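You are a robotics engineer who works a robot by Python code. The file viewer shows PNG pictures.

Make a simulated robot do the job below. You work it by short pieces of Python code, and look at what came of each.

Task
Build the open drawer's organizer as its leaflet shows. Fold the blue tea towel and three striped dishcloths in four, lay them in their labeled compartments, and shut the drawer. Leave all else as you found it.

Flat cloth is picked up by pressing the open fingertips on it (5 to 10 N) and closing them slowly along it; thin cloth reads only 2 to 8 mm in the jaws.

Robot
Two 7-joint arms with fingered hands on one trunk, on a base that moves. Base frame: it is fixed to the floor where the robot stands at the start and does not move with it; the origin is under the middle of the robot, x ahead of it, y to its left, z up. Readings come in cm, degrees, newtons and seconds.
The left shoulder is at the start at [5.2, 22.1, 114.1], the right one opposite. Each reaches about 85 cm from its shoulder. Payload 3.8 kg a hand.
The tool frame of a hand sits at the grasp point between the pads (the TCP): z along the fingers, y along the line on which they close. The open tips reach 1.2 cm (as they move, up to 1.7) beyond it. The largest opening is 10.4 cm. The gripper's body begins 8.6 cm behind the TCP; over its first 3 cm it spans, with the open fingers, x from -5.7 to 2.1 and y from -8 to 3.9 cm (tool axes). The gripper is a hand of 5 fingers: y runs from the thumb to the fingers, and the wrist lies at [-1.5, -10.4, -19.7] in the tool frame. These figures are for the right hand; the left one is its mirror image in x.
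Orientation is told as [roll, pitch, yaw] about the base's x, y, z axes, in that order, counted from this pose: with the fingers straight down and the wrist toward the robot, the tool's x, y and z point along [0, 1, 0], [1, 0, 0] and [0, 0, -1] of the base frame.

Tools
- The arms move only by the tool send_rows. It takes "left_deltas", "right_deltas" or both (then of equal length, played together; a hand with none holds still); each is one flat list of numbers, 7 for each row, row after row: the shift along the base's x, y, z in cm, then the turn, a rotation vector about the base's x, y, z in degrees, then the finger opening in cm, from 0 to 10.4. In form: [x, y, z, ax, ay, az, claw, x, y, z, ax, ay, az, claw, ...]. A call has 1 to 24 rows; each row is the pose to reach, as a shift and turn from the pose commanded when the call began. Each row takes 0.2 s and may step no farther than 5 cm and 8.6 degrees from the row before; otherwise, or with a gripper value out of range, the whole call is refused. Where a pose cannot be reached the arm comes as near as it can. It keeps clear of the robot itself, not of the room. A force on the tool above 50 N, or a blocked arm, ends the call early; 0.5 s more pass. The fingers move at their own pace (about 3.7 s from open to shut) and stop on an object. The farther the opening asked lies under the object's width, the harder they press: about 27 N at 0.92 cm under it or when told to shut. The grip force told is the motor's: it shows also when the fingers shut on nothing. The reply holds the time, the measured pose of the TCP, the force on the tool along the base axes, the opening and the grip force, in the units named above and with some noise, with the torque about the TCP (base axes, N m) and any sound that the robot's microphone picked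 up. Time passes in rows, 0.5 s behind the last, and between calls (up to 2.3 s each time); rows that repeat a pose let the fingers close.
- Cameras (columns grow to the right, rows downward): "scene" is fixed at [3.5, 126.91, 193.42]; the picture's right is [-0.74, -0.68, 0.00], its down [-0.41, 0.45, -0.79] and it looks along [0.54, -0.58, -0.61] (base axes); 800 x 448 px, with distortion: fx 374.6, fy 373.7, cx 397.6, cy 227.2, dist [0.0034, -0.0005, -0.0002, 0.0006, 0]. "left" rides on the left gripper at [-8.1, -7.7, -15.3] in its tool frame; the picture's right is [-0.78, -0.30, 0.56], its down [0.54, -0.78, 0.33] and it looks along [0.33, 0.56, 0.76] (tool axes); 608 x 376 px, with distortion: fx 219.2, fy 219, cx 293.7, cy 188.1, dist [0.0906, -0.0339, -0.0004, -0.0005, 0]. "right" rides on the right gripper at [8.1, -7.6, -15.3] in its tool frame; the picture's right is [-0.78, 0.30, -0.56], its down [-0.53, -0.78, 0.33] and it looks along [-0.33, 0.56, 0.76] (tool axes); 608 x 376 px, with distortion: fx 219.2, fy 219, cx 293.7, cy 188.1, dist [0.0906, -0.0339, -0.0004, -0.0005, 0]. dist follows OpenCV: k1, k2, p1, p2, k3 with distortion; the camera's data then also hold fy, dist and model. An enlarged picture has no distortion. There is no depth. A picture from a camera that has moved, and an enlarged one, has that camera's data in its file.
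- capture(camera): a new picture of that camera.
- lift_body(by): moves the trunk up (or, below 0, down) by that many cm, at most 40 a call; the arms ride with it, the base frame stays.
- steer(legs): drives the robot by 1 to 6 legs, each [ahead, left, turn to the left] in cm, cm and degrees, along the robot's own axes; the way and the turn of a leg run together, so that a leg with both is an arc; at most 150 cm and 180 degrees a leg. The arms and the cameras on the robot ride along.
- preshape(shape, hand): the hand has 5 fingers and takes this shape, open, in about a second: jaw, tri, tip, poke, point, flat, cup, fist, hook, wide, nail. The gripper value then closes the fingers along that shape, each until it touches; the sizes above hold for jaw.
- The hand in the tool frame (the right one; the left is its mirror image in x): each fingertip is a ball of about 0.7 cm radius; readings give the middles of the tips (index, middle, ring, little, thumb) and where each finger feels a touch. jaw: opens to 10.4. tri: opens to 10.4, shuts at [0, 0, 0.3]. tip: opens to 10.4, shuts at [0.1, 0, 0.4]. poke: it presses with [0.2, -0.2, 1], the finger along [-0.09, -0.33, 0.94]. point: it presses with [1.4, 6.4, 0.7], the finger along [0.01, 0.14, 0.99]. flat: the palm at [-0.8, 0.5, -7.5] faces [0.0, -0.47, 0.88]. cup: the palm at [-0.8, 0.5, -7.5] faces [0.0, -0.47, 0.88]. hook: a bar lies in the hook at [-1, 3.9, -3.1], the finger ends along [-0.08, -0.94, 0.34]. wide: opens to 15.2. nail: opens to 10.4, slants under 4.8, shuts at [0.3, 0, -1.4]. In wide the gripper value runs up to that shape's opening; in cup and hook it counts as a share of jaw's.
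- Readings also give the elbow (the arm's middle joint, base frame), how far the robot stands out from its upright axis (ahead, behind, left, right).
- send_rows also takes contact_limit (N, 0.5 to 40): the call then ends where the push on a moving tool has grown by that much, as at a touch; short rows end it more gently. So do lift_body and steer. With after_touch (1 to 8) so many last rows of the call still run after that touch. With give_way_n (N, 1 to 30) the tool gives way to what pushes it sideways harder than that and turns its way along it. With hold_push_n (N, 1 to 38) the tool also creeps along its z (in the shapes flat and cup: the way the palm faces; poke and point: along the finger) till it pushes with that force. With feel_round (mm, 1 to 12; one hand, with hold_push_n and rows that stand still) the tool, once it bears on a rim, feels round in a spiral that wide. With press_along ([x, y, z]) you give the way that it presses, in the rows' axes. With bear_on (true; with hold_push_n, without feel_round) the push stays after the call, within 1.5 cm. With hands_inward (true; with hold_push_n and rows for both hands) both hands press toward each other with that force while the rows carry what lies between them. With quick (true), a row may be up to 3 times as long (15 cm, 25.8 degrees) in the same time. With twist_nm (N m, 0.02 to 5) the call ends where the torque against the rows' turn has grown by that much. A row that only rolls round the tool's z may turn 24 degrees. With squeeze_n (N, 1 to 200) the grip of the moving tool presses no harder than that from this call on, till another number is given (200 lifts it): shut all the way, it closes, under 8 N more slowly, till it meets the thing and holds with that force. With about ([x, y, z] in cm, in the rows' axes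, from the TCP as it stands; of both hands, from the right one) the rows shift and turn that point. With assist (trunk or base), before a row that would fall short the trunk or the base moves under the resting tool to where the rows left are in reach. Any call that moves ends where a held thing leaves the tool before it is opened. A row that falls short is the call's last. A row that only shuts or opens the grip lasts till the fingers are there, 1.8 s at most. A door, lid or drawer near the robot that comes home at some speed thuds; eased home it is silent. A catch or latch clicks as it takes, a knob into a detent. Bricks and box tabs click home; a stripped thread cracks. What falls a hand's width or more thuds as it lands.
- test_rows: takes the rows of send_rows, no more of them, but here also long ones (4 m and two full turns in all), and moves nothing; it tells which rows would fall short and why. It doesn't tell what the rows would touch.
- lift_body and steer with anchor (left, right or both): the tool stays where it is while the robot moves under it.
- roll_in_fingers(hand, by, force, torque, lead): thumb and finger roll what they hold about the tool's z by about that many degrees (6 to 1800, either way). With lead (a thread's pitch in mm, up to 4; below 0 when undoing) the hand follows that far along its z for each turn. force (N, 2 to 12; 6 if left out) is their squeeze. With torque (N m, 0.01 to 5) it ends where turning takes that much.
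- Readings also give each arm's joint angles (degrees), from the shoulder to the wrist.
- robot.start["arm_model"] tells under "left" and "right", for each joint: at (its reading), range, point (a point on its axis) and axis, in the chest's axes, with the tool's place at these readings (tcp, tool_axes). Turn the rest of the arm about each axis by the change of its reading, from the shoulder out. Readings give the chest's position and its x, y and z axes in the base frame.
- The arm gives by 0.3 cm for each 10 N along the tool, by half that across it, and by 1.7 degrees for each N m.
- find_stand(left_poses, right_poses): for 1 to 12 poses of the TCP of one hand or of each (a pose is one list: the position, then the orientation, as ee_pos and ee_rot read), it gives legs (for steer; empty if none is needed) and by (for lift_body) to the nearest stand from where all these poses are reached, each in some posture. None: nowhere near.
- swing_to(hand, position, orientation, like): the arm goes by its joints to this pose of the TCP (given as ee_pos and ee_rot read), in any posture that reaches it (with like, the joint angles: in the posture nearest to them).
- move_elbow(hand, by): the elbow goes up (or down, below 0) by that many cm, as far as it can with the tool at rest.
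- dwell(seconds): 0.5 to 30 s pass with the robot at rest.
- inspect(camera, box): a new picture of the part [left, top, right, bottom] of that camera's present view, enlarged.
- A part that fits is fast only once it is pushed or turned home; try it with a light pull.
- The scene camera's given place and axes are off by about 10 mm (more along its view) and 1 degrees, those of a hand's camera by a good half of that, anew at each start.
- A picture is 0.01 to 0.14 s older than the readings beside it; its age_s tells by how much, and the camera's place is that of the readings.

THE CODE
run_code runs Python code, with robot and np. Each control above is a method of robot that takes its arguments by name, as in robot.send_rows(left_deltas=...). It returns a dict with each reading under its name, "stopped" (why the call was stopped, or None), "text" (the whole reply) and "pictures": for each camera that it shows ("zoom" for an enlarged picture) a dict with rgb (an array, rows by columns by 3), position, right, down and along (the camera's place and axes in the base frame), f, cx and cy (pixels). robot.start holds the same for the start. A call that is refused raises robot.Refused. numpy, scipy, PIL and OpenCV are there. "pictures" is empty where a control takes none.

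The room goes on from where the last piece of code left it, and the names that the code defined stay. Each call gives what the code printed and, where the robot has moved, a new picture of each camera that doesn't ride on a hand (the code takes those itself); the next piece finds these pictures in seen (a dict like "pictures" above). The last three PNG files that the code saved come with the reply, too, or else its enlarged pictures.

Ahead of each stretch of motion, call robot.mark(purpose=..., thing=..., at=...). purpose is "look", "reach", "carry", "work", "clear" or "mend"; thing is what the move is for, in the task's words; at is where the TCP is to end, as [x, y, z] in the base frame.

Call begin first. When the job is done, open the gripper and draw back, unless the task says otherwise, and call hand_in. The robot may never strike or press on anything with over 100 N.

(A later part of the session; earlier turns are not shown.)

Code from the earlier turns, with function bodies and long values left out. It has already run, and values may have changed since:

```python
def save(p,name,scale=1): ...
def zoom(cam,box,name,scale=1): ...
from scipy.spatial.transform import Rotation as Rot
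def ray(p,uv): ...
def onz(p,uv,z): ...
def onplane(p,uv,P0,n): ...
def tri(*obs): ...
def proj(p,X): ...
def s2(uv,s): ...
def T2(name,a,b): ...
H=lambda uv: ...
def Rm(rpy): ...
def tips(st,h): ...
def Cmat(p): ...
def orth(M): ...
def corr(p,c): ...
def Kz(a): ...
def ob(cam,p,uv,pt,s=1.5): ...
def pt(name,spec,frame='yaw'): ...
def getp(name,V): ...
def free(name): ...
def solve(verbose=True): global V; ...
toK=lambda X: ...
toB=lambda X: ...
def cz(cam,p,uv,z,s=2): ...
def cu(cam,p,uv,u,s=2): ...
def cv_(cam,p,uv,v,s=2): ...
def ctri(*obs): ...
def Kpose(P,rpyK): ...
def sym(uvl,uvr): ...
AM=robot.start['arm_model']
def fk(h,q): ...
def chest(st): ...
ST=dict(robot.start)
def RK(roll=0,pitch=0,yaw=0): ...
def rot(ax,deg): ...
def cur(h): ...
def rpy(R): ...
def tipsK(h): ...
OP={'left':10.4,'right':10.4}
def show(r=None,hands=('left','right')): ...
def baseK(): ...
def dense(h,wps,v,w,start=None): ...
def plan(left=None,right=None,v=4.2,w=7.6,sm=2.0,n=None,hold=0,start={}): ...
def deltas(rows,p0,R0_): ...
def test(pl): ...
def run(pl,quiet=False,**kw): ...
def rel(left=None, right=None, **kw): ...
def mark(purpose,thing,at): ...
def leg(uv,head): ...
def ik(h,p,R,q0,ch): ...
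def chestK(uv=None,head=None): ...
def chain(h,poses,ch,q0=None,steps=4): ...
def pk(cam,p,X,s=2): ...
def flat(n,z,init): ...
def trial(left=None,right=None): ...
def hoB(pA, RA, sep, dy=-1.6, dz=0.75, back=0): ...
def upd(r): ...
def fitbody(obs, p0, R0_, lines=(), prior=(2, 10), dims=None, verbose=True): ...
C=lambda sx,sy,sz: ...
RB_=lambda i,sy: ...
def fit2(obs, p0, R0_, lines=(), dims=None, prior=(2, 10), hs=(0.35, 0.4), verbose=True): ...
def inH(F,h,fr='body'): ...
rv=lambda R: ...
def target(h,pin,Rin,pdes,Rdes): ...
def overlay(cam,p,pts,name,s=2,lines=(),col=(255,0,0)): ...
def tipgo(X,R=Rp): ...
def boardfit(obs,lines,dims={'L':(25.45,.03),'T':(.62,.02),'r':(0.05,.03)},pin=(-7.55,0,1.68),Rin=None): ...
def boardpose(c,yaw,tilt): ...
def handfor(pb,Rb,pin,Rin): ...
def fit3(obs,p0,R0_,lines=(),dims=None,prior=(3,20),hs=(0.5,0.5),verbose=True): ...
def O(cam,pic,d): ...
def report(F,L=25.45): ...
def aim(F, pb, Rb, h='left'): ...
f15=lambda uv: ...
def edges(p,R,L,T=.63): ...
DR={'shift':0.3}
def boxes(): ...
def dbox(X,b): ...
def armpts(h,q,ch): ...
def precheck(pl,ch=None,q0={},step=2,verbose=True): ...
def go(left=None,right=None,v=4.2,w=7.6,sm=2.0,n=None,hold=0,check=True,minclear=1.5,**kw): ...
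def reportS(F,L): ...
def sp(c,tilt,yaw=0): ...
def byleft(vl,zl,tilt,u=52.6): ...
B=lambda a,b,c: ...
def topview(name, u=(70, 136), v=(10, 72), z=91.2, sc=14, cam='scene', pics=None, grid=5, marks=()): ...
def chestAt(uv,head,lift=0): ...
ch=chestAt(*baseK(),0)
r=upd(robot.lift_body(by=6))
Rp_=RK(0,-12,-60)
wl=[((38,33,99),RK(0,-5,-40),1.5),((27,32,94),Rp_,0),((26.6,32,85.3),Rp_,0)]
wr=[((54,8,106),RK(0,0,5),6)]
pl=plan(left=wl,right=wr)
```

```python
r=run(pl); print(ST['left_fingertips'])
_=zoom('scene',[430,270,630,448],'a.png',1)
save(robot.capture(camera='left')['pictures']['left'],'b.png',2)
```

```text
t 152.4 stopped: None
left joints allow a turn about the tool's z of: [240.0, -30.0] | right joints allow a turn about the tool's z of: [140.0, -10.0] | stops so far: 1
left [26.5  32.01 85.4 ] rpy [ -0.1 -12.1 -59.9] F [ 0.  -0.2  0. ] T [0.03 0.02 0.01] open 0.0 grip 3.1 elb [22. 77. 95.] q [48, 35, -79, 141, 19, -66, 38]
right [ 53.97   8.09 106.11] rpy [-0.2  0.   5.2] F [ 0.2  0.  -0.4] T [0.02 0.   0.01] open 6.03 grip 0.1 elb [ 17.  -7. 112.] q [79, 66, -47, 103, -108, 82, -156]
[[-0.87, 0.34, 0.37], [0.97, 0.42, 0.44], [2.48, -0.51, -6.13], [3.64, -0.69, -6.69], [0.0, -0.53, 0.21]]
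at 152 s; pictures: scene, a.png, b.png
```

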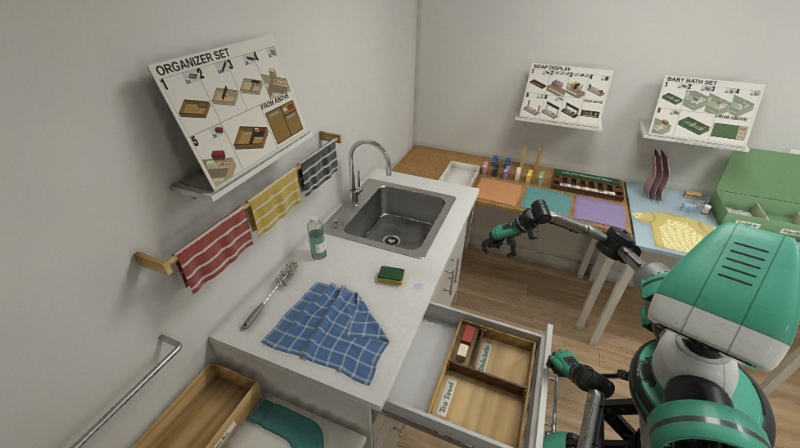

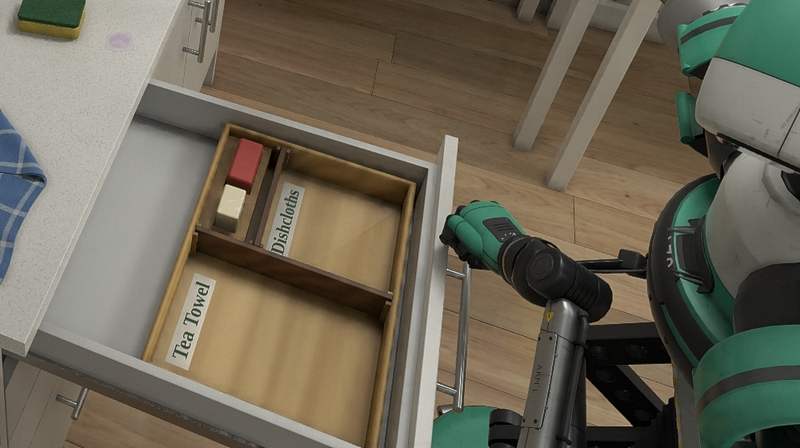

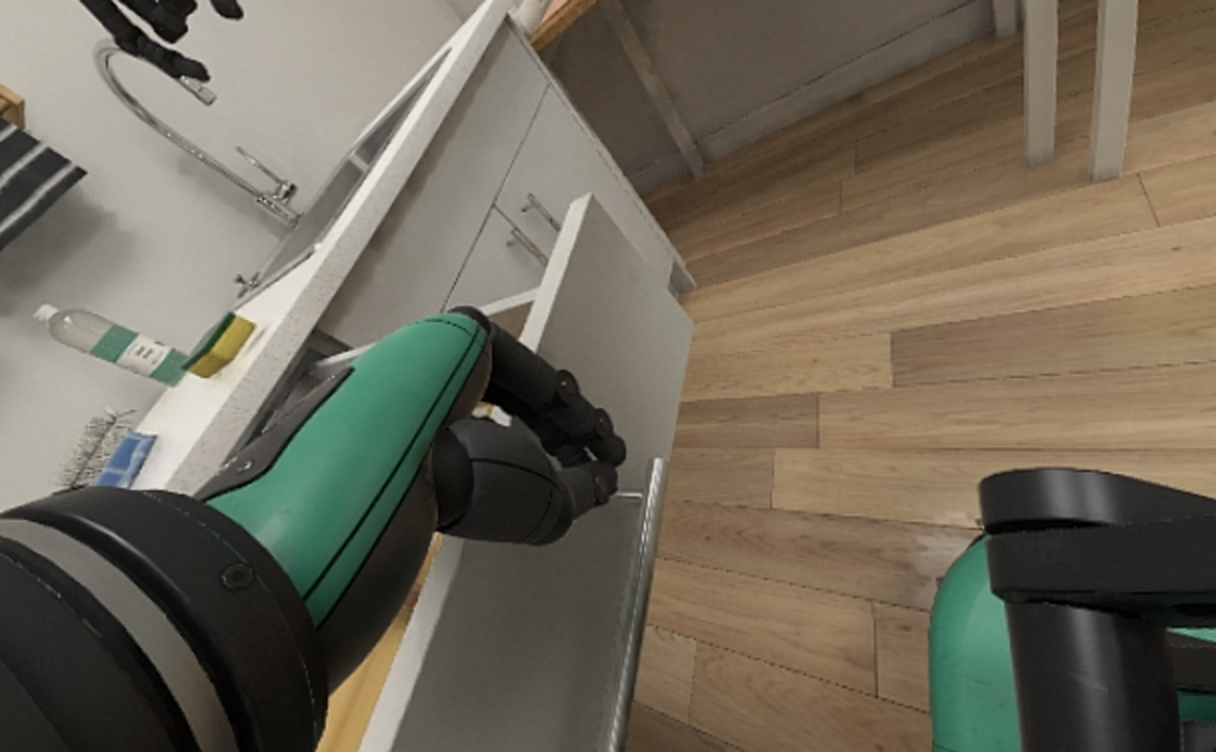

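```python
Re=RK(0,-30,-30)
for pt_ in [(5.8,4,-4),(5.8,4,-9),(1,4.2,-2),(1,1.3,.8)]: print((np.array([66.2,33,85.2])+Re@np.array(pt_)).round(1))
wl=[((29.3,32,85.3),Rp_,0,0.9),((62,33,85.2),Re,0,2.2),((66.0,33,85.2),Re,0,0.8)]
pl=plan(left=wl,sm=3)
DR['shift']=45; precheck(pl); ok=test(pl)
if ok:
    mark('work','drawer (slide it part way in to get at the counter and the rail)',(66,33,85.2))
    r=run(pl)
    _=zoom('scene',[340,270,540,448],'a.png',1)
    save(robot.capture(camera='left')['pictures']['left'],'b.png',2)
```

```text
[70.4 37.3 90.7]
[68.2 38.5 95. ]
[69.  32.5 89. ]
[68.  33.1 85.2]
 pre left clear (6.1, 'palm', 'counter', 25) joint margin (4, 4, 0) err 0.0 end elbow [28. 68. 97.] [ 60.  16. -64.  76.  13. -33.  42.]
26 rows: every row is in reach
t 158.4 stopped: None
left_touch: [-, [1.24, 3.09, -1.47], -, -, -] | left joints allow a turn about the tool's z of: [20.0, -110.0] | stops so far: 1
left [65.84 32.84 85.31] rpy [  0.  -30.2 -30.3] F [-5.8 -1.9 -0.6] T [ 0.03 -0.17 -0.02] open 0.0 grip 3.4 elb [28. 68. 97.] q [60, 16, -63, 77, 13, -33, 42]
at 158 s; pictures: scene, a.png, b.png
```

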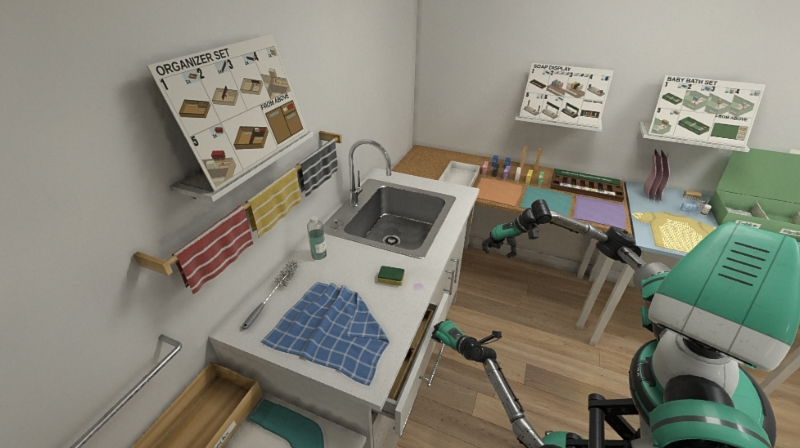

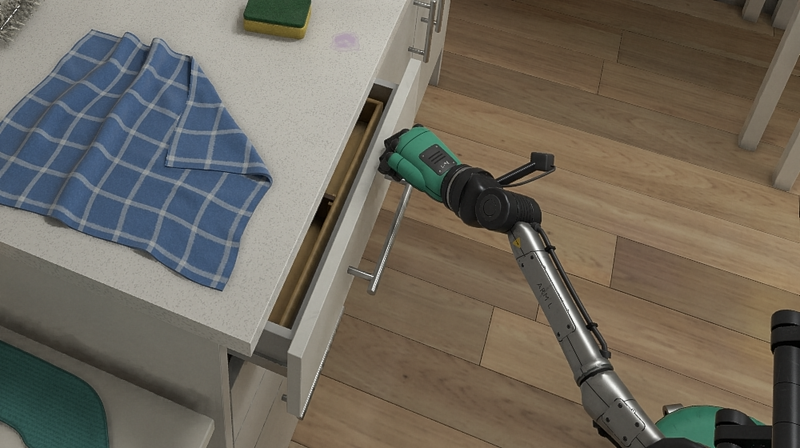

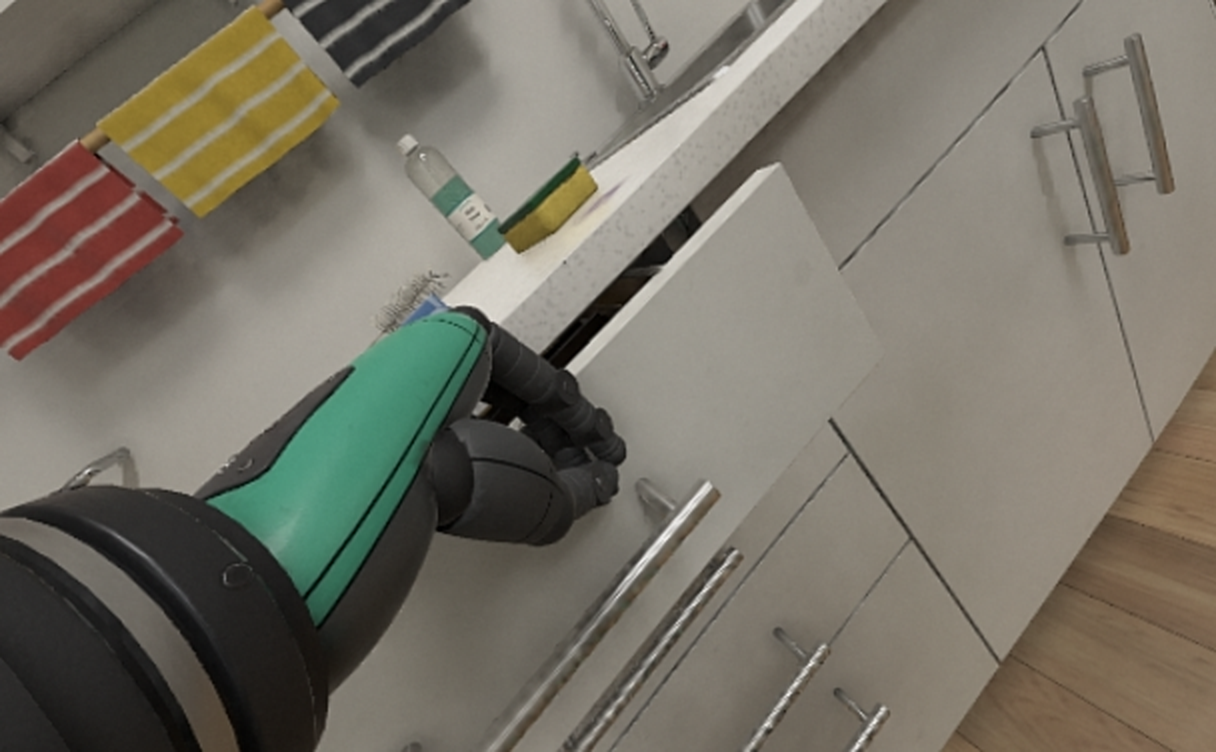

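```python
za=zoom('scene',[340,270,540,448],'a.png',1)
print('panel top outer left',cz('scene',za,(301,359),87.8,1),'right',cz('scene',za,(421,61),87.8,1),'handle',cz('scene',za,(372,292),79.7,1),cz('scene',za,(410,186),79.7,1))
zb=zoom('scene',[200,330,480,448],'b.png',1)
pr_=robot.capture(camera='right')['pictures']['right']; save(pr_,'c.png',2)
```

```text
panel top outer left [68.37 65.11 87.8 ] right [68.34 15.76 87.8 ] handle [64.56 49.62 79.7 ] [64.6  32.12 79.7 ]
at 158 s; pictures: a.png, b.png, c.png
```

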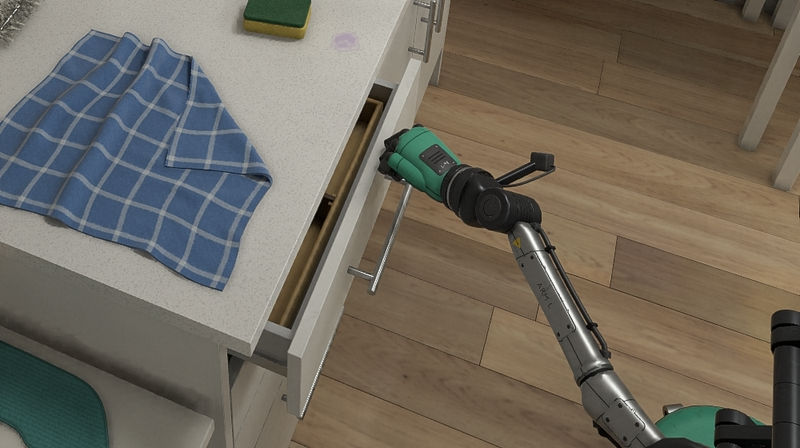

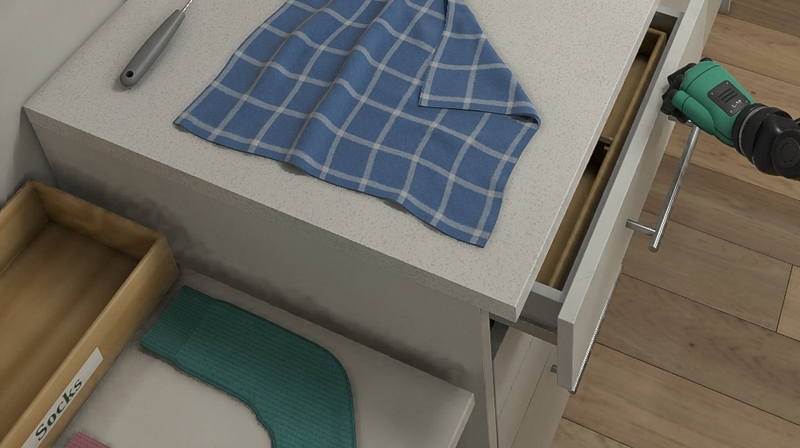

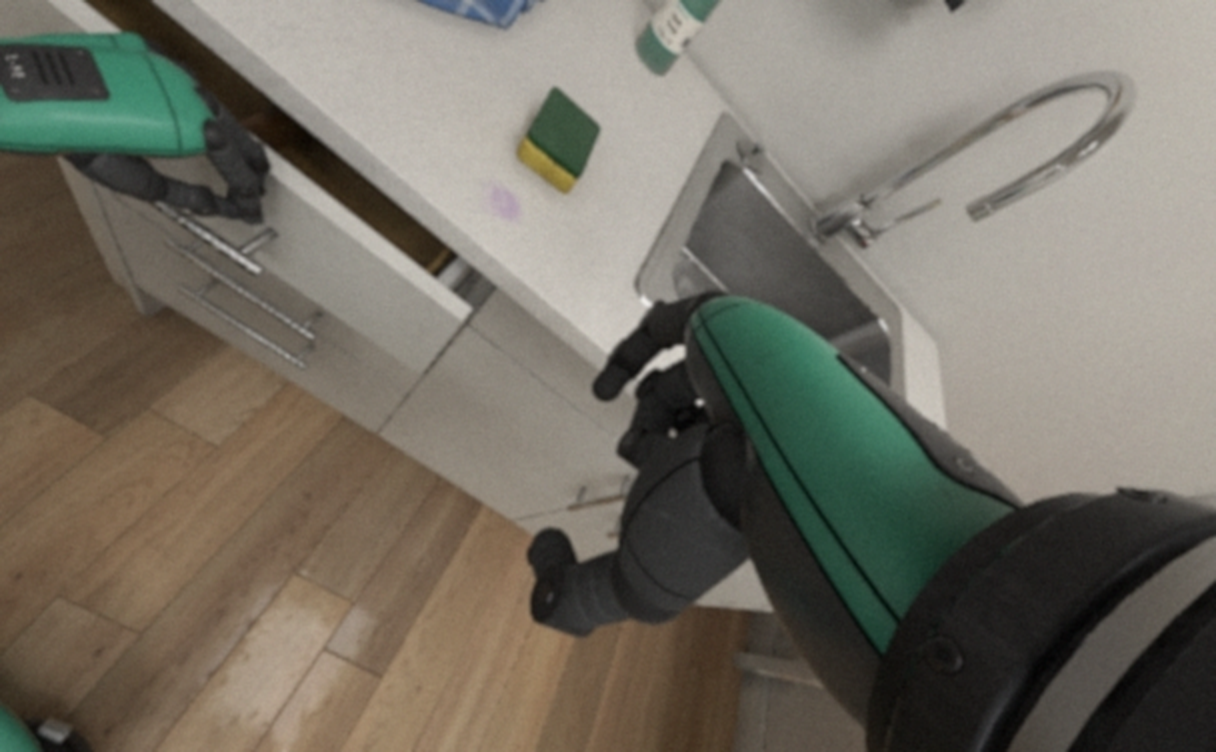

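```python
DR['shift']=38.5
Rc=RK(0,-1.7,0)
mark('reach','blue tea towel (far corners)',(113,60.6,92.3))
wl=[((64,33.5,87.5),Re,0),((63,38,97),RK(0,-15,-15),1.5),((66.5,53.5,102),Rc,3.3)]
wr=[((56,10,106),RK(0,0,4),6),((66,26.5,102),Rc,3.3)]
pl=plan(left=wl,right=wr); c,_=precheck(pl); ok=test(pl)
print(leg((43.5,47),0))
```

```text
pre left clear (3.9, 'palm', 'front', 0) joint margin (28, 6, 9) err 0.0 end elbow [ 32.  73. 107.] [ 80.  25. -48.  78.  39. -87.  36.]
 pre right clear (16.3, 'palm', 'counter', 9) joint margin (16, 7, 0) err 0.0 end elbow [ 30.   6. 111.] [  87.   29.  -61.   78. -131.   81. -141.]
10 rows: every row is in reach
[44.0, 6.1, 1.2]
at 158 s; pictures: scene
```

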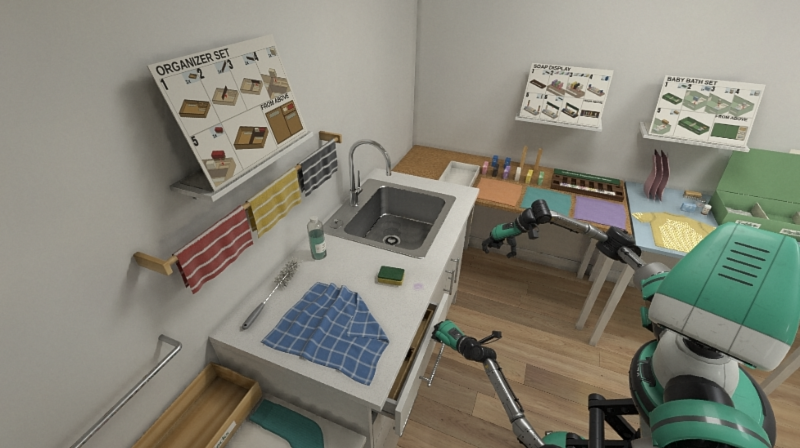

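```python
r=upd(robot.preshape(shape='tri',hand='right')); OP['right']=10.4
wr=[((56,10,106),RK(0,0,4),7),((66,26.5,102),Rc,3.3)]
r=go(left=wl,right=wr,n=12,squeeze_n=12)
if not r['stopped']:
    r=upd(robot.steer(legs=[leg((42.8,47),0)])); show(r); print(baseK(),ST['stands out'])
    Lp=robot.capture(camera='left')['pictures']['left']; Rp=robot.capture(camera='right')['pictures']['right']
    save(Lp,'l.png',2); save(Rp,'r.png',2)
    _=zoom('scene',[340,270,540,448],'a.png',1)
```

```text
pre left clear (3.7, 'palm', 'front', 0) joint margin (28, 6, 11) err 0.0 end elbow [ 32.  73. 107.] [ 80.  25. -48.  78.  39. -87.  36.]
 pre right clear (16.3, 'palm', 'counter', 11) joint margin (16, 7, 0) err 0.0 end elbow [ 30.   6. 111.] [  87.   29.  -61.   78. -131.   81. -141.]
12 rows: every row is in reach
t 163.1 stopped: None
left joints allow a turn about the tool's z of: [80.0, -80.0] | right joints allow a turn about the tool's z of: [80.0, -20.0] | stops so far: 1
left [ 66.75  53.67 101.96] rpy [ 0.1 -1.5 -0. ] F [-0.1  0.1 -0.4] T [-0.02 -0.05  0.  ] open 3.45 grip 0.0 elb [ 32.  73. 108.] q [80, 25, -48, 78, 39, -87, 36]
right [ 66.02  26.56 101.99] rpy [ 0.  -1.5 -0.3] F [ 0.1  0.1 -0.4] T [0. 0. 0.] open 3.36 grip 0.1 elb [ 30.   6. 111.] q [87, 29, -61, 78, -130, 81, -140]
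t 167.6 stopped: None
stops so far: 1
left [109.67  62.2  101.98] rpy [ 0.2 -1.6  2.2] F [ 0.   0.1 -0.3] T [-0.02 -0.02  0.  ] open 3.45 grip 0.1 elb [ 74.  80. 107.] q [80, 25, -48, 78, 39, -87, 36]
right [109.99  35.13 102.04] rpy [ 0.  -1.5  1.9] F [ 0.3 -0.  -0.5] T [0.02 0.01 0.01] open 3.33 grip 0.1 elb [ 75.  14. 111.] q [87, 29, -61, 78, -130, 81, -140]
(array([42.67, 46.91]), 0.9000000000000021) [73.0, 38.0, 40.0, 42.0]
at 168 s; pictures: scene, l.png, r.png, a.png
```

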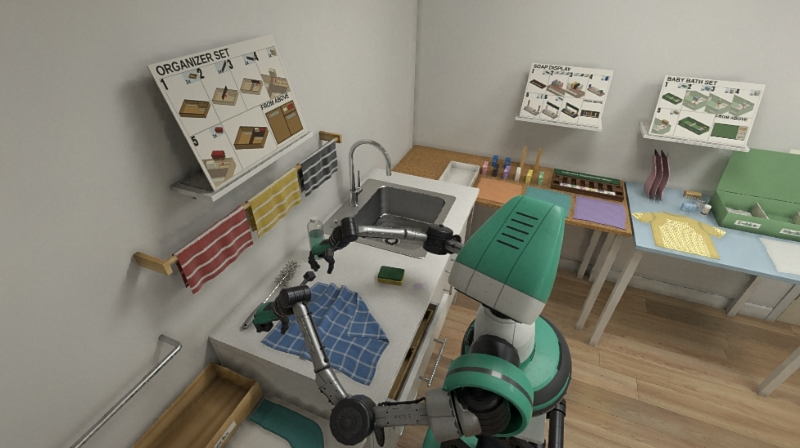

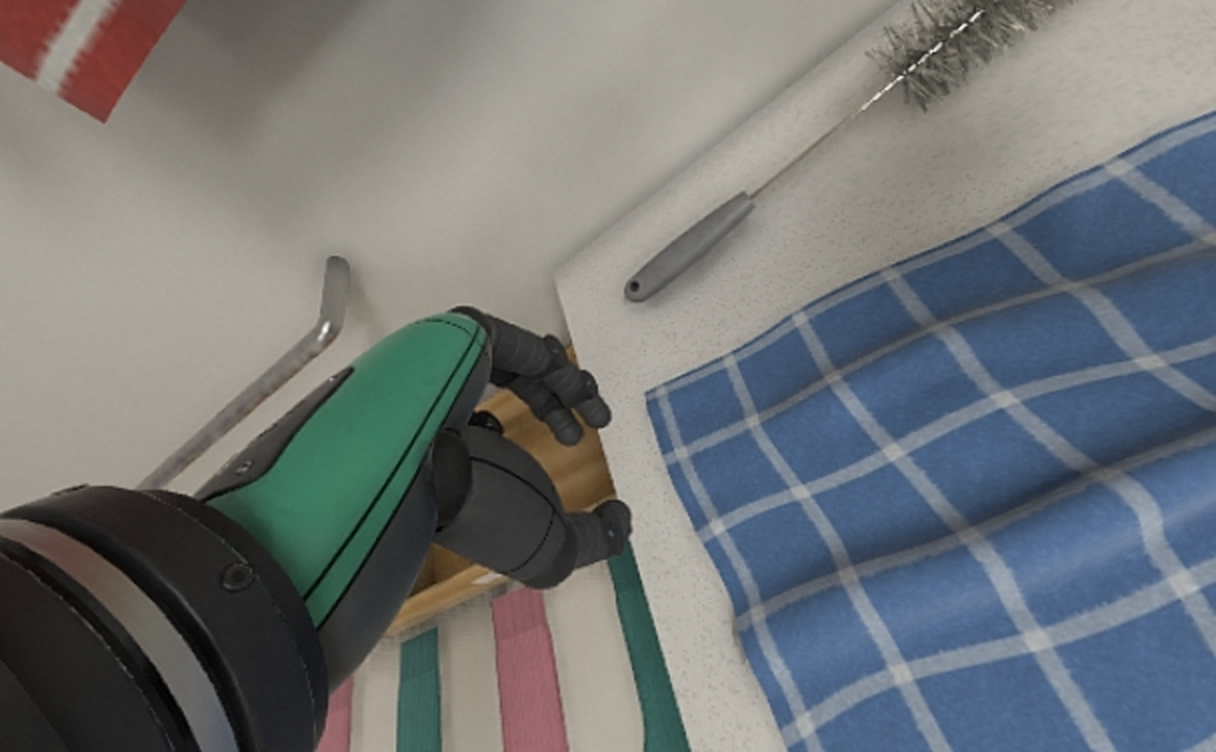

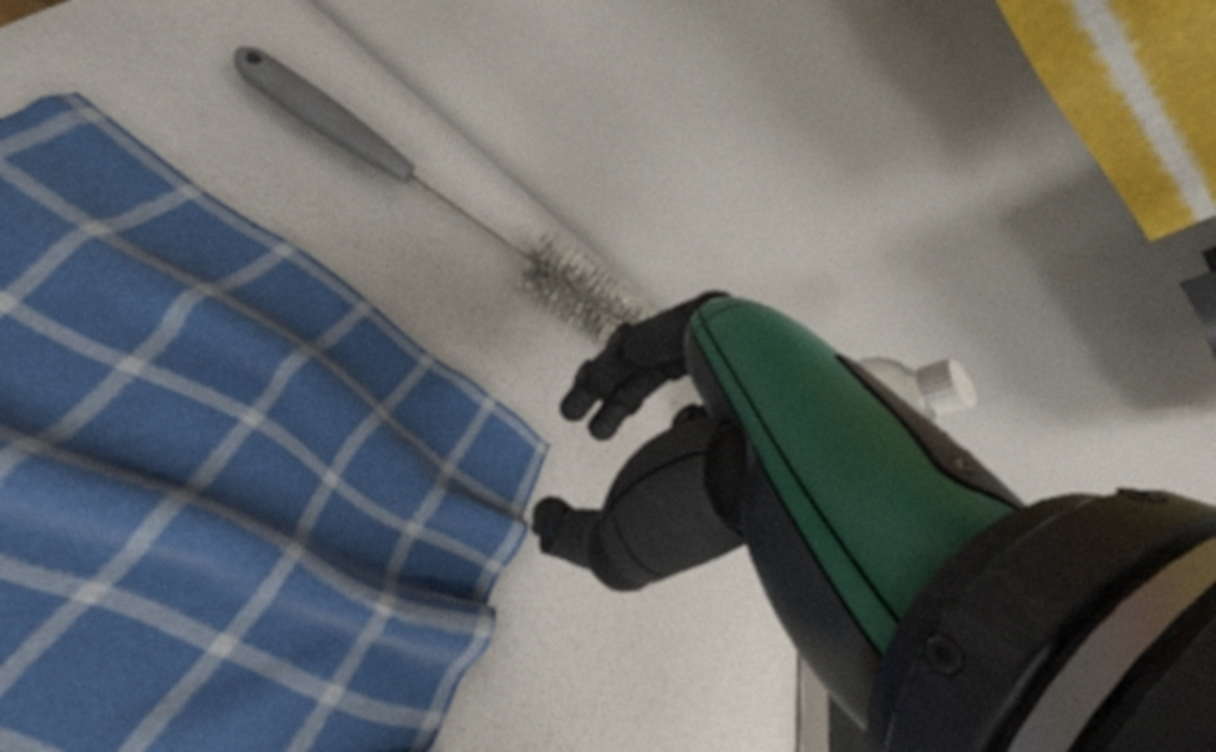

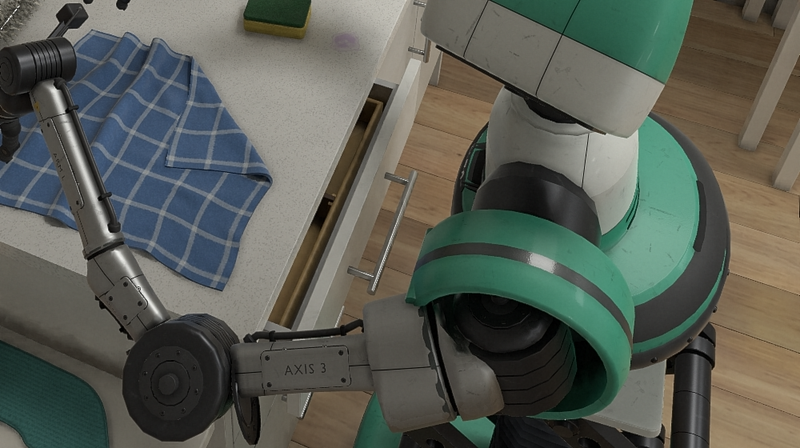

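```python
print('FL by left',cz('left',Lp,(646,393),91.2),'by right',cz('right',Rp,(77,92),91.2),'tri',ctri(('left',Lp,(646,393)),('right',Rp,(77,92))))
print('FR by right',cz('right',Rp,(550,445),91.2))
print('counter corner',cz('left',Lp,(553,273),91.0))
print('brush hole',ctri(('left',Lp,(633,288)),('right',Rp,(254,58))))
print('right edge',cz('right',Rp,(524,515),91.2),'far edge',cz('right',Rp,(495,398),91.2),cz('left',Lp,(728,353),91.2),'left edge',cz('left',Lp,(662,457),91.2))
_=topview('l.png',u=(85,125),v=(25,70),cam='left',sc=18)
_=topview('r.png',u=(85,125),v=(25,70),cam='right',sc=18)
```

```text
FL by left [118.09  62.26  91.2 ] by right [117.77  62.05  91.2 ] tri (array([118.11,  62.34,  90.89]), [0.14, 0.14])
FR by right [115.74  32.07  91.2 ]
counter corner [135.66  66.71  91.  ]
brush hole (array([126.28,  59.68,  92.19]), [0.21, 0.21])
right edge [110.68  31.78  91.2 ] far edge [116.41  37.08  91.2 ] [117.58  55.93  91.2 ] left edge [113.16  62.89  91.2 ]
at 168 s; pictures: l.png, r.png
```

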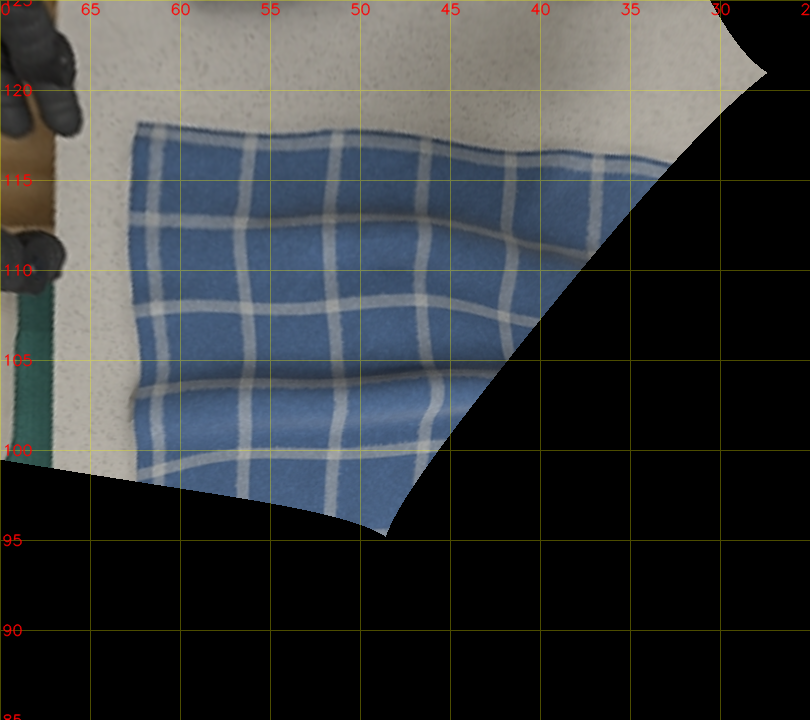

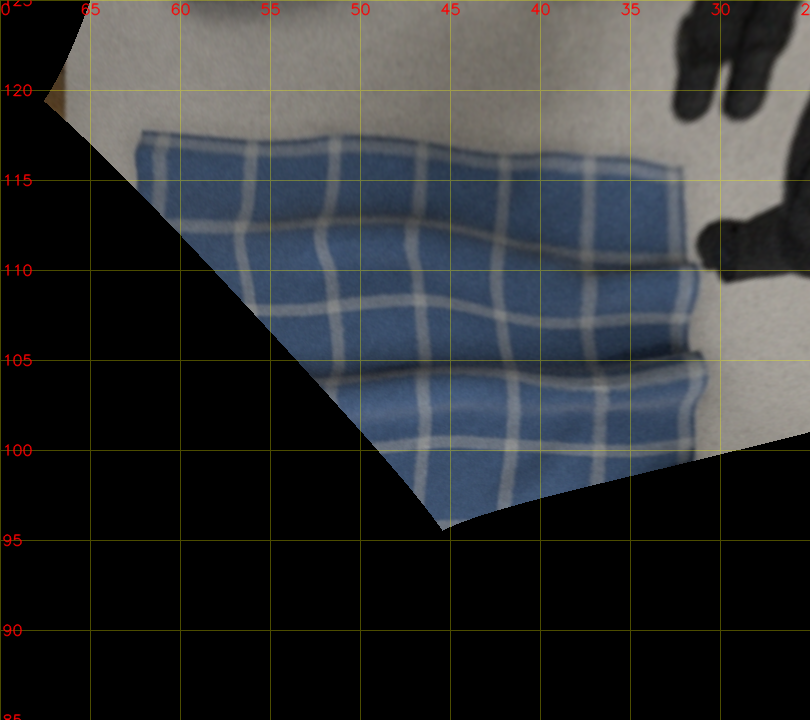

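```python
Rt_=RK(0,-1.7,-4)
mark('reach','blue tea towel (far corners)',(115.1,60.5,92.3))
r=go(left=[((115.6,60.5,96),Rt_,3.0),((115.1,60.5,92.9),Rt_,3.0,1.5)],right=[((114.6,33.9,96),Rt_,3.0),((113.3,33.9,92.7),Rt_,3.0,1.5)],v=3)
if not r['stopped']:
    r=rel(left=[[0,0,0,3.0]]*5,right=[[0,0,0,3.0]]*5,hold_push_n=6)
    print(ST['left_fingertips'],ST['right_fingertips'])
    def hz(cam,name,box=None):
        return zoom(cam,box or ([240,150,400,290] if cam=='left' else [210,150,370,290]),name,1)
    hz('left','l.png'); hz('right','r.png')
```

```text
pre left clear (5.8, 'palm', 'counter', 6) joint margin (30, 6, 0) err 0.0 end elbow [ 75.  76. 106.] [ 78.  17. -51.  57.  39. -69.  25.]
 pre right clear (5.6, 'palm', 'counter', 6) joint margin (27, 5, 4) err 0.0 end elbow [ 75.  15. 107.] [  81.   26.  -65.   68. -137.   71. -136.]
7 rows: every row is in reach
t 170.2 stopped: None
left joints allow a turn about the tool's z of: [50.0, -60.0] | right joints allow a turn about the tool's z of: [60.0, -30.0] | stops so far: 1
left [115.15  60.51  92.91] rpy [ 0.  -1.6 -4. ] F [0.  0.  0.1] T [ 0.01 -0.    0.03] open 3.21 grip 0.1 elb [ 75.  76. 106.] q [77, 16, -50, 58, 38, -69, 25]
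right [113.36  33.89  92.76] rpy [ 0.  -1.8 -3.8] F [ 0.3 -0.  -0.2] T [0.02 0.02 0.  ] open 3.09 grip 0.0 elb [ 75.  15. 108.] q [82, 26, -66, 69, -137, 71, -136]
t 171.7 stopped: None
left_touch: [-, -, -, -, [-0.42, -1.89, 1.0]] | left joints allow a turn about the tool's z of: [50.0, -50.0] | right joints allow a turn about the tool's z of: [60.0, -30.0] | stops so far: 1
left [115.12  60.44  92.59] rpy [-0.2 -2.  -4. ] F [1.  0.6 5.1] T [-0.1  -0.06 -0.01] open 2.28 grip 1.1 elb [ 75.  76. 106.] q [77, 16, -50, 58, 38, -68, 25]
right [113.31  33.95  91.96] rpy [ 0.1 -1.8 -3.8] F [-0.4 -0.2  6.9] T [0.03 0.2  0.01] open 3.03 grip 0.2 elb [ 75.  15. 107.] q [81, 26, -66, 68, -137, 70, -135]
[[-0.93, 1.77, 0.45], [0.83, 1.74, 0.32], [2.44, -0.69, -6.09], [3.6, -0.68, -6.73], [-0.03, -1.56, 0.2]] [[0.77, 2.19, 0.44], [-0.88, 2.18, 0.41], [-2.51, -0.71, -5.47], [-3.63, -0.78, -6.19], [0.03, -2.36, 0.25]]
at 172 s; pictures: scene, l.png, r.png
```

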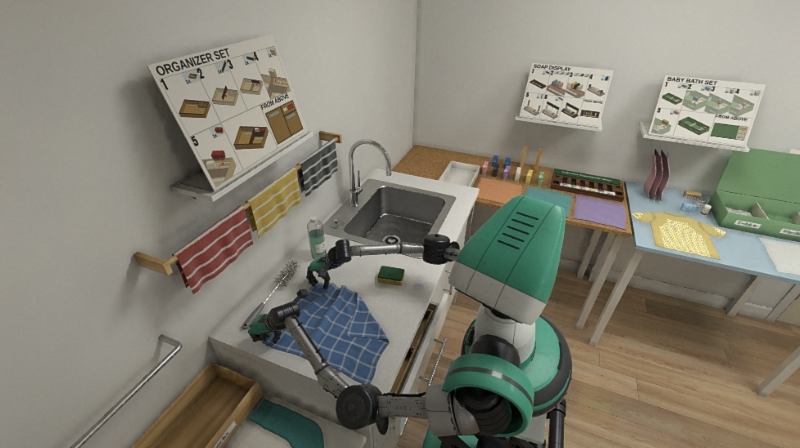

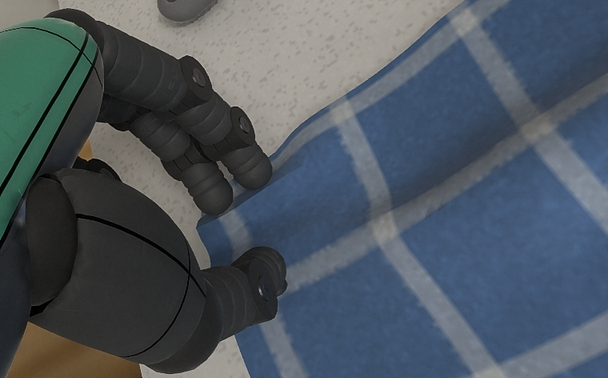

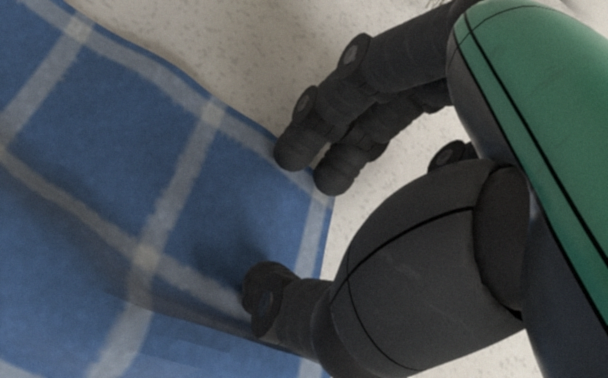

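```python
ol=[2.3,2.3,2.3,1.9,1.5,1.1,0.7,0.35,0,0,0,0]
orr=[3.0,3.0,3.0,2.6,2.2,1.8,1.4,1.0,0.5,0,0,0]
r=rel(left=[[0,0,0,0,0,0,o] for o in ol],right=[[0,0,0,0,min(2,1+i),0,o] for i,o in enumerate(orr)],hold_push_n=6,squeeze_n=12)
print(ST['left_fingertips'],ST['right_fingertips'])
hz('left','l.png'); _=hz('right','r.png')
```

```text
t 176.2 stopped: None
left joints allow a turn about the tool's z of: [50.0, -50.0] | right joints allow a turn about the tool's z of: [60.0, -20.0] | stops so far: 1
left [115.13  60.42  92.51] rpy [-0.2 -2.  -4. ] F [0.8 0.2 5.5] T [-0.06 -0.07  0.01] open 0.69 grip 12.1 elb [ 75.  76. 106.] q [77, 16, -50, 57, 38, -68, 25]
right [113.38  33.85  91.75] rpy [-0.  -0.1 -3.9] F [ 1.2 -1.1  7.3] T [ 0.05 -0.09 -0.01] open 0.81 grip 11.9 elb [ 75.  16. 108.] q [82, 25, -66, 66, -136, 71, -137]
[[-0.77, 0.86, 0.38], [0.92, 0.68, 0.24], [2.6, -0.5, -6.62], [3.61, -0.67, -7.15], [-0.12, -0.49, 0.14]] [[0.71, 0.89, 0.31], [-0.89, 0.66, 0.16], [-2.49, -0.42, -6.58], [-3.64, -0.49, -7.05], [0.07, -0.46, -0.02]]
at 176 s; pictures: scene, l.png, r.png
```

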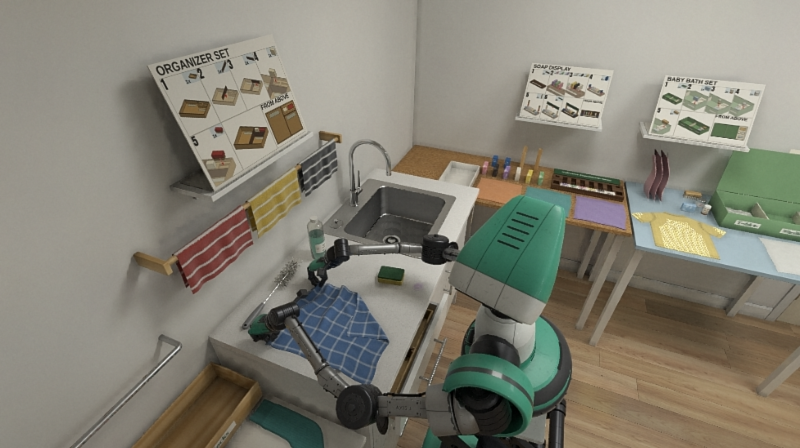

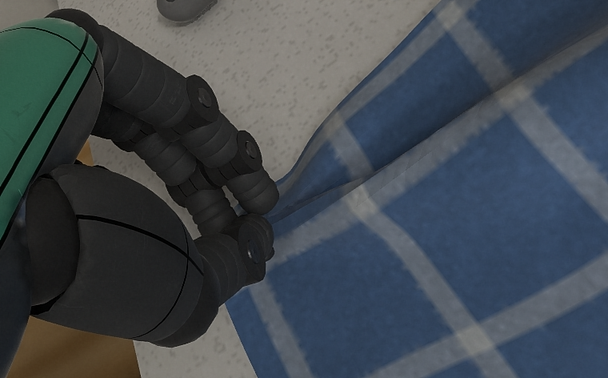

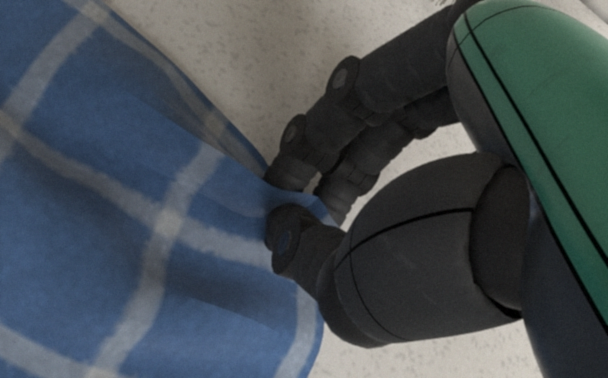

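```python
mark('work','blue tea towel (lift by the far corners, first fold)',(101,60.5,131.5))
r=go(left=[((115,60.4,94),RK(0,-2,-4),0,1.0),((113,60.4,101),RK(0,-6,-2),0,2.0)],right=[((113.4,33.9,93.3),RK(0,-1,-4),0,1.0),((112.4,33.9,100.6),RK(0,-6,-2),0,2.0)])
hz('left','l.png',[220,130,460,330]); hz('right','r.png',[150,130,390,330])
_=zoom('scene',[230,250,410,395],'a.png',1)
for b in (42.7,38,35):
    ch=chestAt((b,50),0,0); print(b)
    for h,s_ in(('left',1),('right',-1)):
        chain(h,[((100,50.5+13.3*s_,131.5),RK(0,-35,0)),((96,50.5+13.3*s_,128),RK(0,-30,0)),((77.5,50.5+13.3*s_,110),RK(0,-15,0)),((94,50.5+13.3*s_,93),RK(0,0,0))],ch)
```

```text
pre left clear (5.6, 'palm', 'counter', 0) joint margin (37, 6, 7) err 0.0 end elbow [ 74.  78. 107.] [ 80.  21. -48.  71.  37. -78.  31.]
 pre right clear (4.9, 'palm', 'counter', 0) joint margin (28, 5, 0) err 0.0 end elbow [ 75.  14. 110.] [  86.   29.  -63.   76. -135.   76. -136.]
8 rows: every row is in reach
t 178.3 stopped: None
left joints allow a turn about the tool's z of: [70.0, -70.0] | right joints allow a turn about the tool's z of: [70.0, -30.0] | stops so far: 1
left [113.06  60.48 100.52] rpy [ 0.3 -5.5 -2. ] F [ 0.   0.1 -0.5] T [-0.03 -0.02  0.  ] open 0.69 grip 12.0 elb [ 75.  78. 107.] q [79, 20, -48, 71, 36, -78, 31]
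right [112.42  34.03 100.03] rpy [-0.1 -5.3 -2.1] F [ 0.2  0.2 -0.5] T [-0.02  0.01 -0.02] open 0.66 grip 12.4 elb [ 75.  14. 110.] q [87, 29, -64, 76, -135, 76, -136]
42.7
left [100.   63.8 131.5] [ 97.  29. -37. 104.  33. -99.  39.] err 0.0 elbow [ 74.  85. 116.]
left [ 96.   63.8 128. ] [  94.   31.  -35.  112.   37. -106.   43.] err 0.0 elbow [ 74.  86. 114.]
left [ 77.5  63.8 110. ] [  96.   50.  -49.  144.   72. -115.   78.] err 3.31 elbow [ 68.  93. 115.]
left [94.  63.8 93. ] [ 77.  52. -69. 120.  47. -83.  64.] err 1.64 elbow [ 67.  93. 108.]
right [100.   37.2 131.5] [ 108.   37.  -52.  104. -136.   92. -131.] err 0.0 elbow [ 72.  12. 120.]
right [ 96.   37.2 128. ] [ 106.   40.  -51.  112. -132.   98. -127.] err 0.0 elbow [ 71.  11. 119.]
right [ 77.5  37.2 110. ] [ 105.   52.  -58.  144. -105.  110.  -97.] err 3.06 elbow [ 68.   7. 118.]
right [94.  37.2 93. ] [  90.   52.  -84.  119. -129.   78. -110.] err 1.42 elbow [ 68.   7. 112.]
38
left [100.   63.8 131.5] [ 98.  27. -39.  94.  31. -92.  36.] err 0.0 elbow [ 70.  84. 116.]
left [ 96.   63.8 128. ] [  94.   30.  -37.  104.   35. -100.   40.] err 0.0 elbow [ 70.  85. 114.]
left [ 77.5  63.8 110. ] [  78.   47.  -39.  144.   55. -115.   68.] err 0.92 elbow [ 64.  92. 109.]
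left [94.  63.8 93. ] [ 66.  42. -54. 109.  41. -87.  52.] err 0.0 elbow [ 64.  90. 103.]
right [100.   37.2 131.5] [ 108.   33.  -54.   94. -138.   86. -134.] err 0.0 elbow [ 68.  14. 120.]
right [ 96.   37.2 128. ] [ 106.   37.  -53.  103. -134.   93. -131.] err 0.0 elbow [ 68.  12. 119.]
right [ 77.5  37.2 110. ] [  93.   54.  -53.  144. -118.  107. -104.] err 0.71 elbow [ 63.   6. 114.]
right [94.  37.2 93. ] [  79.   45.  -69.  109. -133.   81. -121.] err 0.0 elbow [ 65.   9. 107.]
35
left [100.   63.8 131.5] [ 99.  25. -40.  87.  30. -87.  35.] err 0.0 elbow [ 68.  83. 117.]
left [ 96.   63.8 128. ] [ 95.  28. -39.  97.  34. -95.  38.] err 0.0 elbow [ 67.  84. 115.]
left [ 77.5  63.8 110. ] [  70.   43.  -34.  142.   46. -115.   60.] err 0.0 elbow [ 61.  91. 105.]
left [94.  63.8 93. ] [ 63.  35. -47. 102.  36. -88.  45.] err 0.0 elbow [ 62.  87. 101.]
right [100.   37.2 131.5] [ 108.   31.  -55.   87. -139.   82. -137.] err 0.0 elbow [ 66.  15. 120.]
right [ 96.   37.2 128. ] [ 106.   35.  -54.   97. -136.   89. -133.] err 0.0 elbow [ 65.  13. 119.]
right [ 77.5  37.2 110. ] [  89.   53.  -52.  141. -124.  104. -108.] err 0.0 elbow [ 60.   6. 113.]
right [94.  37.2 93. ] [  78.   41.  -67.  101. -134.   80. -125.] err 0.0 elbow [ 63.  11. 107.]
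at 179 s; pictures: scene, l.png, r.png, a.png
```

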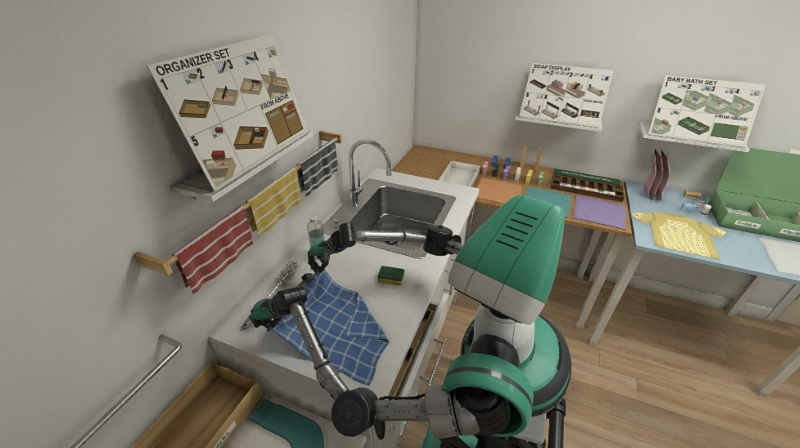

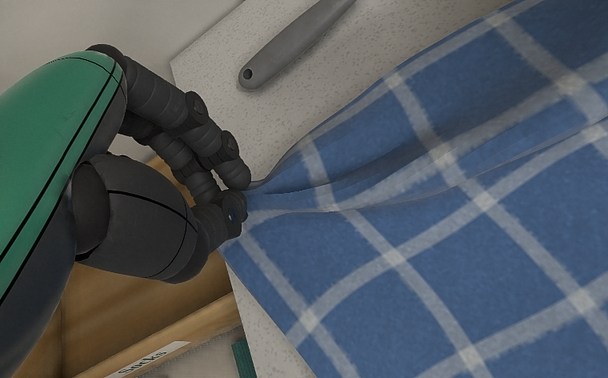

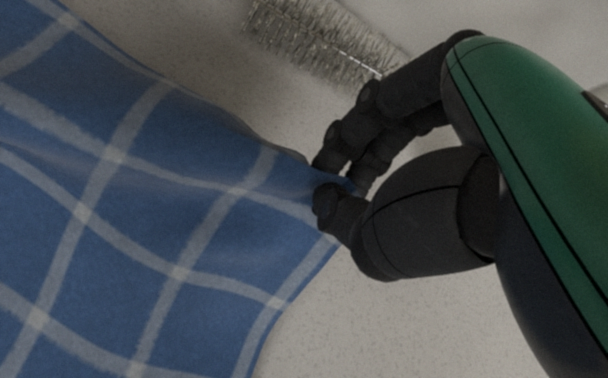

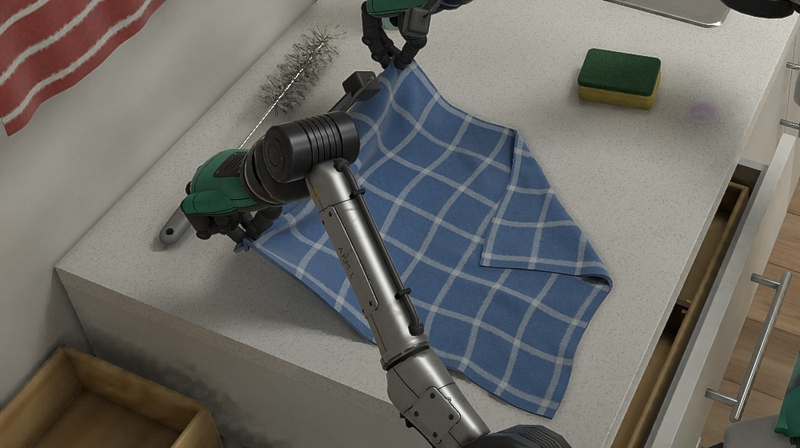

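```python
Rh_=RK(0,-35,0)
mark('work','blue tea towel (lift by the far corners, first fold)',(105,60.5,134))
r=go(left=[((109,60.5,116),RK(0,-18,0),0),((105,60.5,134),Rh_,0)],right=[((109,33.9,115.5),RK(0,-18,0),0),((105,33.9,133.4),Rh_,0)],v=3.2,sm=3)
Lp=robot.capture(camera='left')['pictures']['left']; Rp=robot.capture(camera='right')['pictures']['right']
save(Lp,'l.png',2); save(Rp,'r.png',2)
_=zoom('scene',[220,190,440,395],'a.png',1)
```

```text
pre left clear (13.7, 'elbow', 'counter', 0) joint margin (24, 6, 10) err 0.0 end elbow [ 75.  80. 118.] [102.  23. -40.  88.  32. -91.  35.]
 pre right clear (9.6, 'palm', 'bottle', 0) joint margin (27, 5, 10) err 0.0 end elbow [ 73.  11. 121.] [ 110.   34.  -54.   91. -137.   86. -136.]
14 rows: every row is in reach
t 181.8 stopped: None
left joints allow a turn about the tool's z of: [100.0, -100.0] | right joints allow a turn about the tool's z of: [100.0, -30.0] | stops so far: 1
left [105.02  60.5  133.94] rpy [ -0.4 -35.4   0. ] F [ 0.1 -0.2 -0.5] T [-0.01 -0.03  0.06] open 0.69 grip 11.8 elb [ 75.  80. 118.] q [102, 24, -40, 89, 32, -90, 35]
right [105.02  33.87 133.38] rpy [ -0.  -35.2  -0.1] F [ 0.2  0.2 -0.6] T [-0.01 -0.04 -0.03] open 0.66 grip 12.2 elb [ 73.  11. 121.] q [110, 34, -54, 92, -137, 86, -136]
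at 184 s; pictures: scene, l.png, r.png, a.png
```

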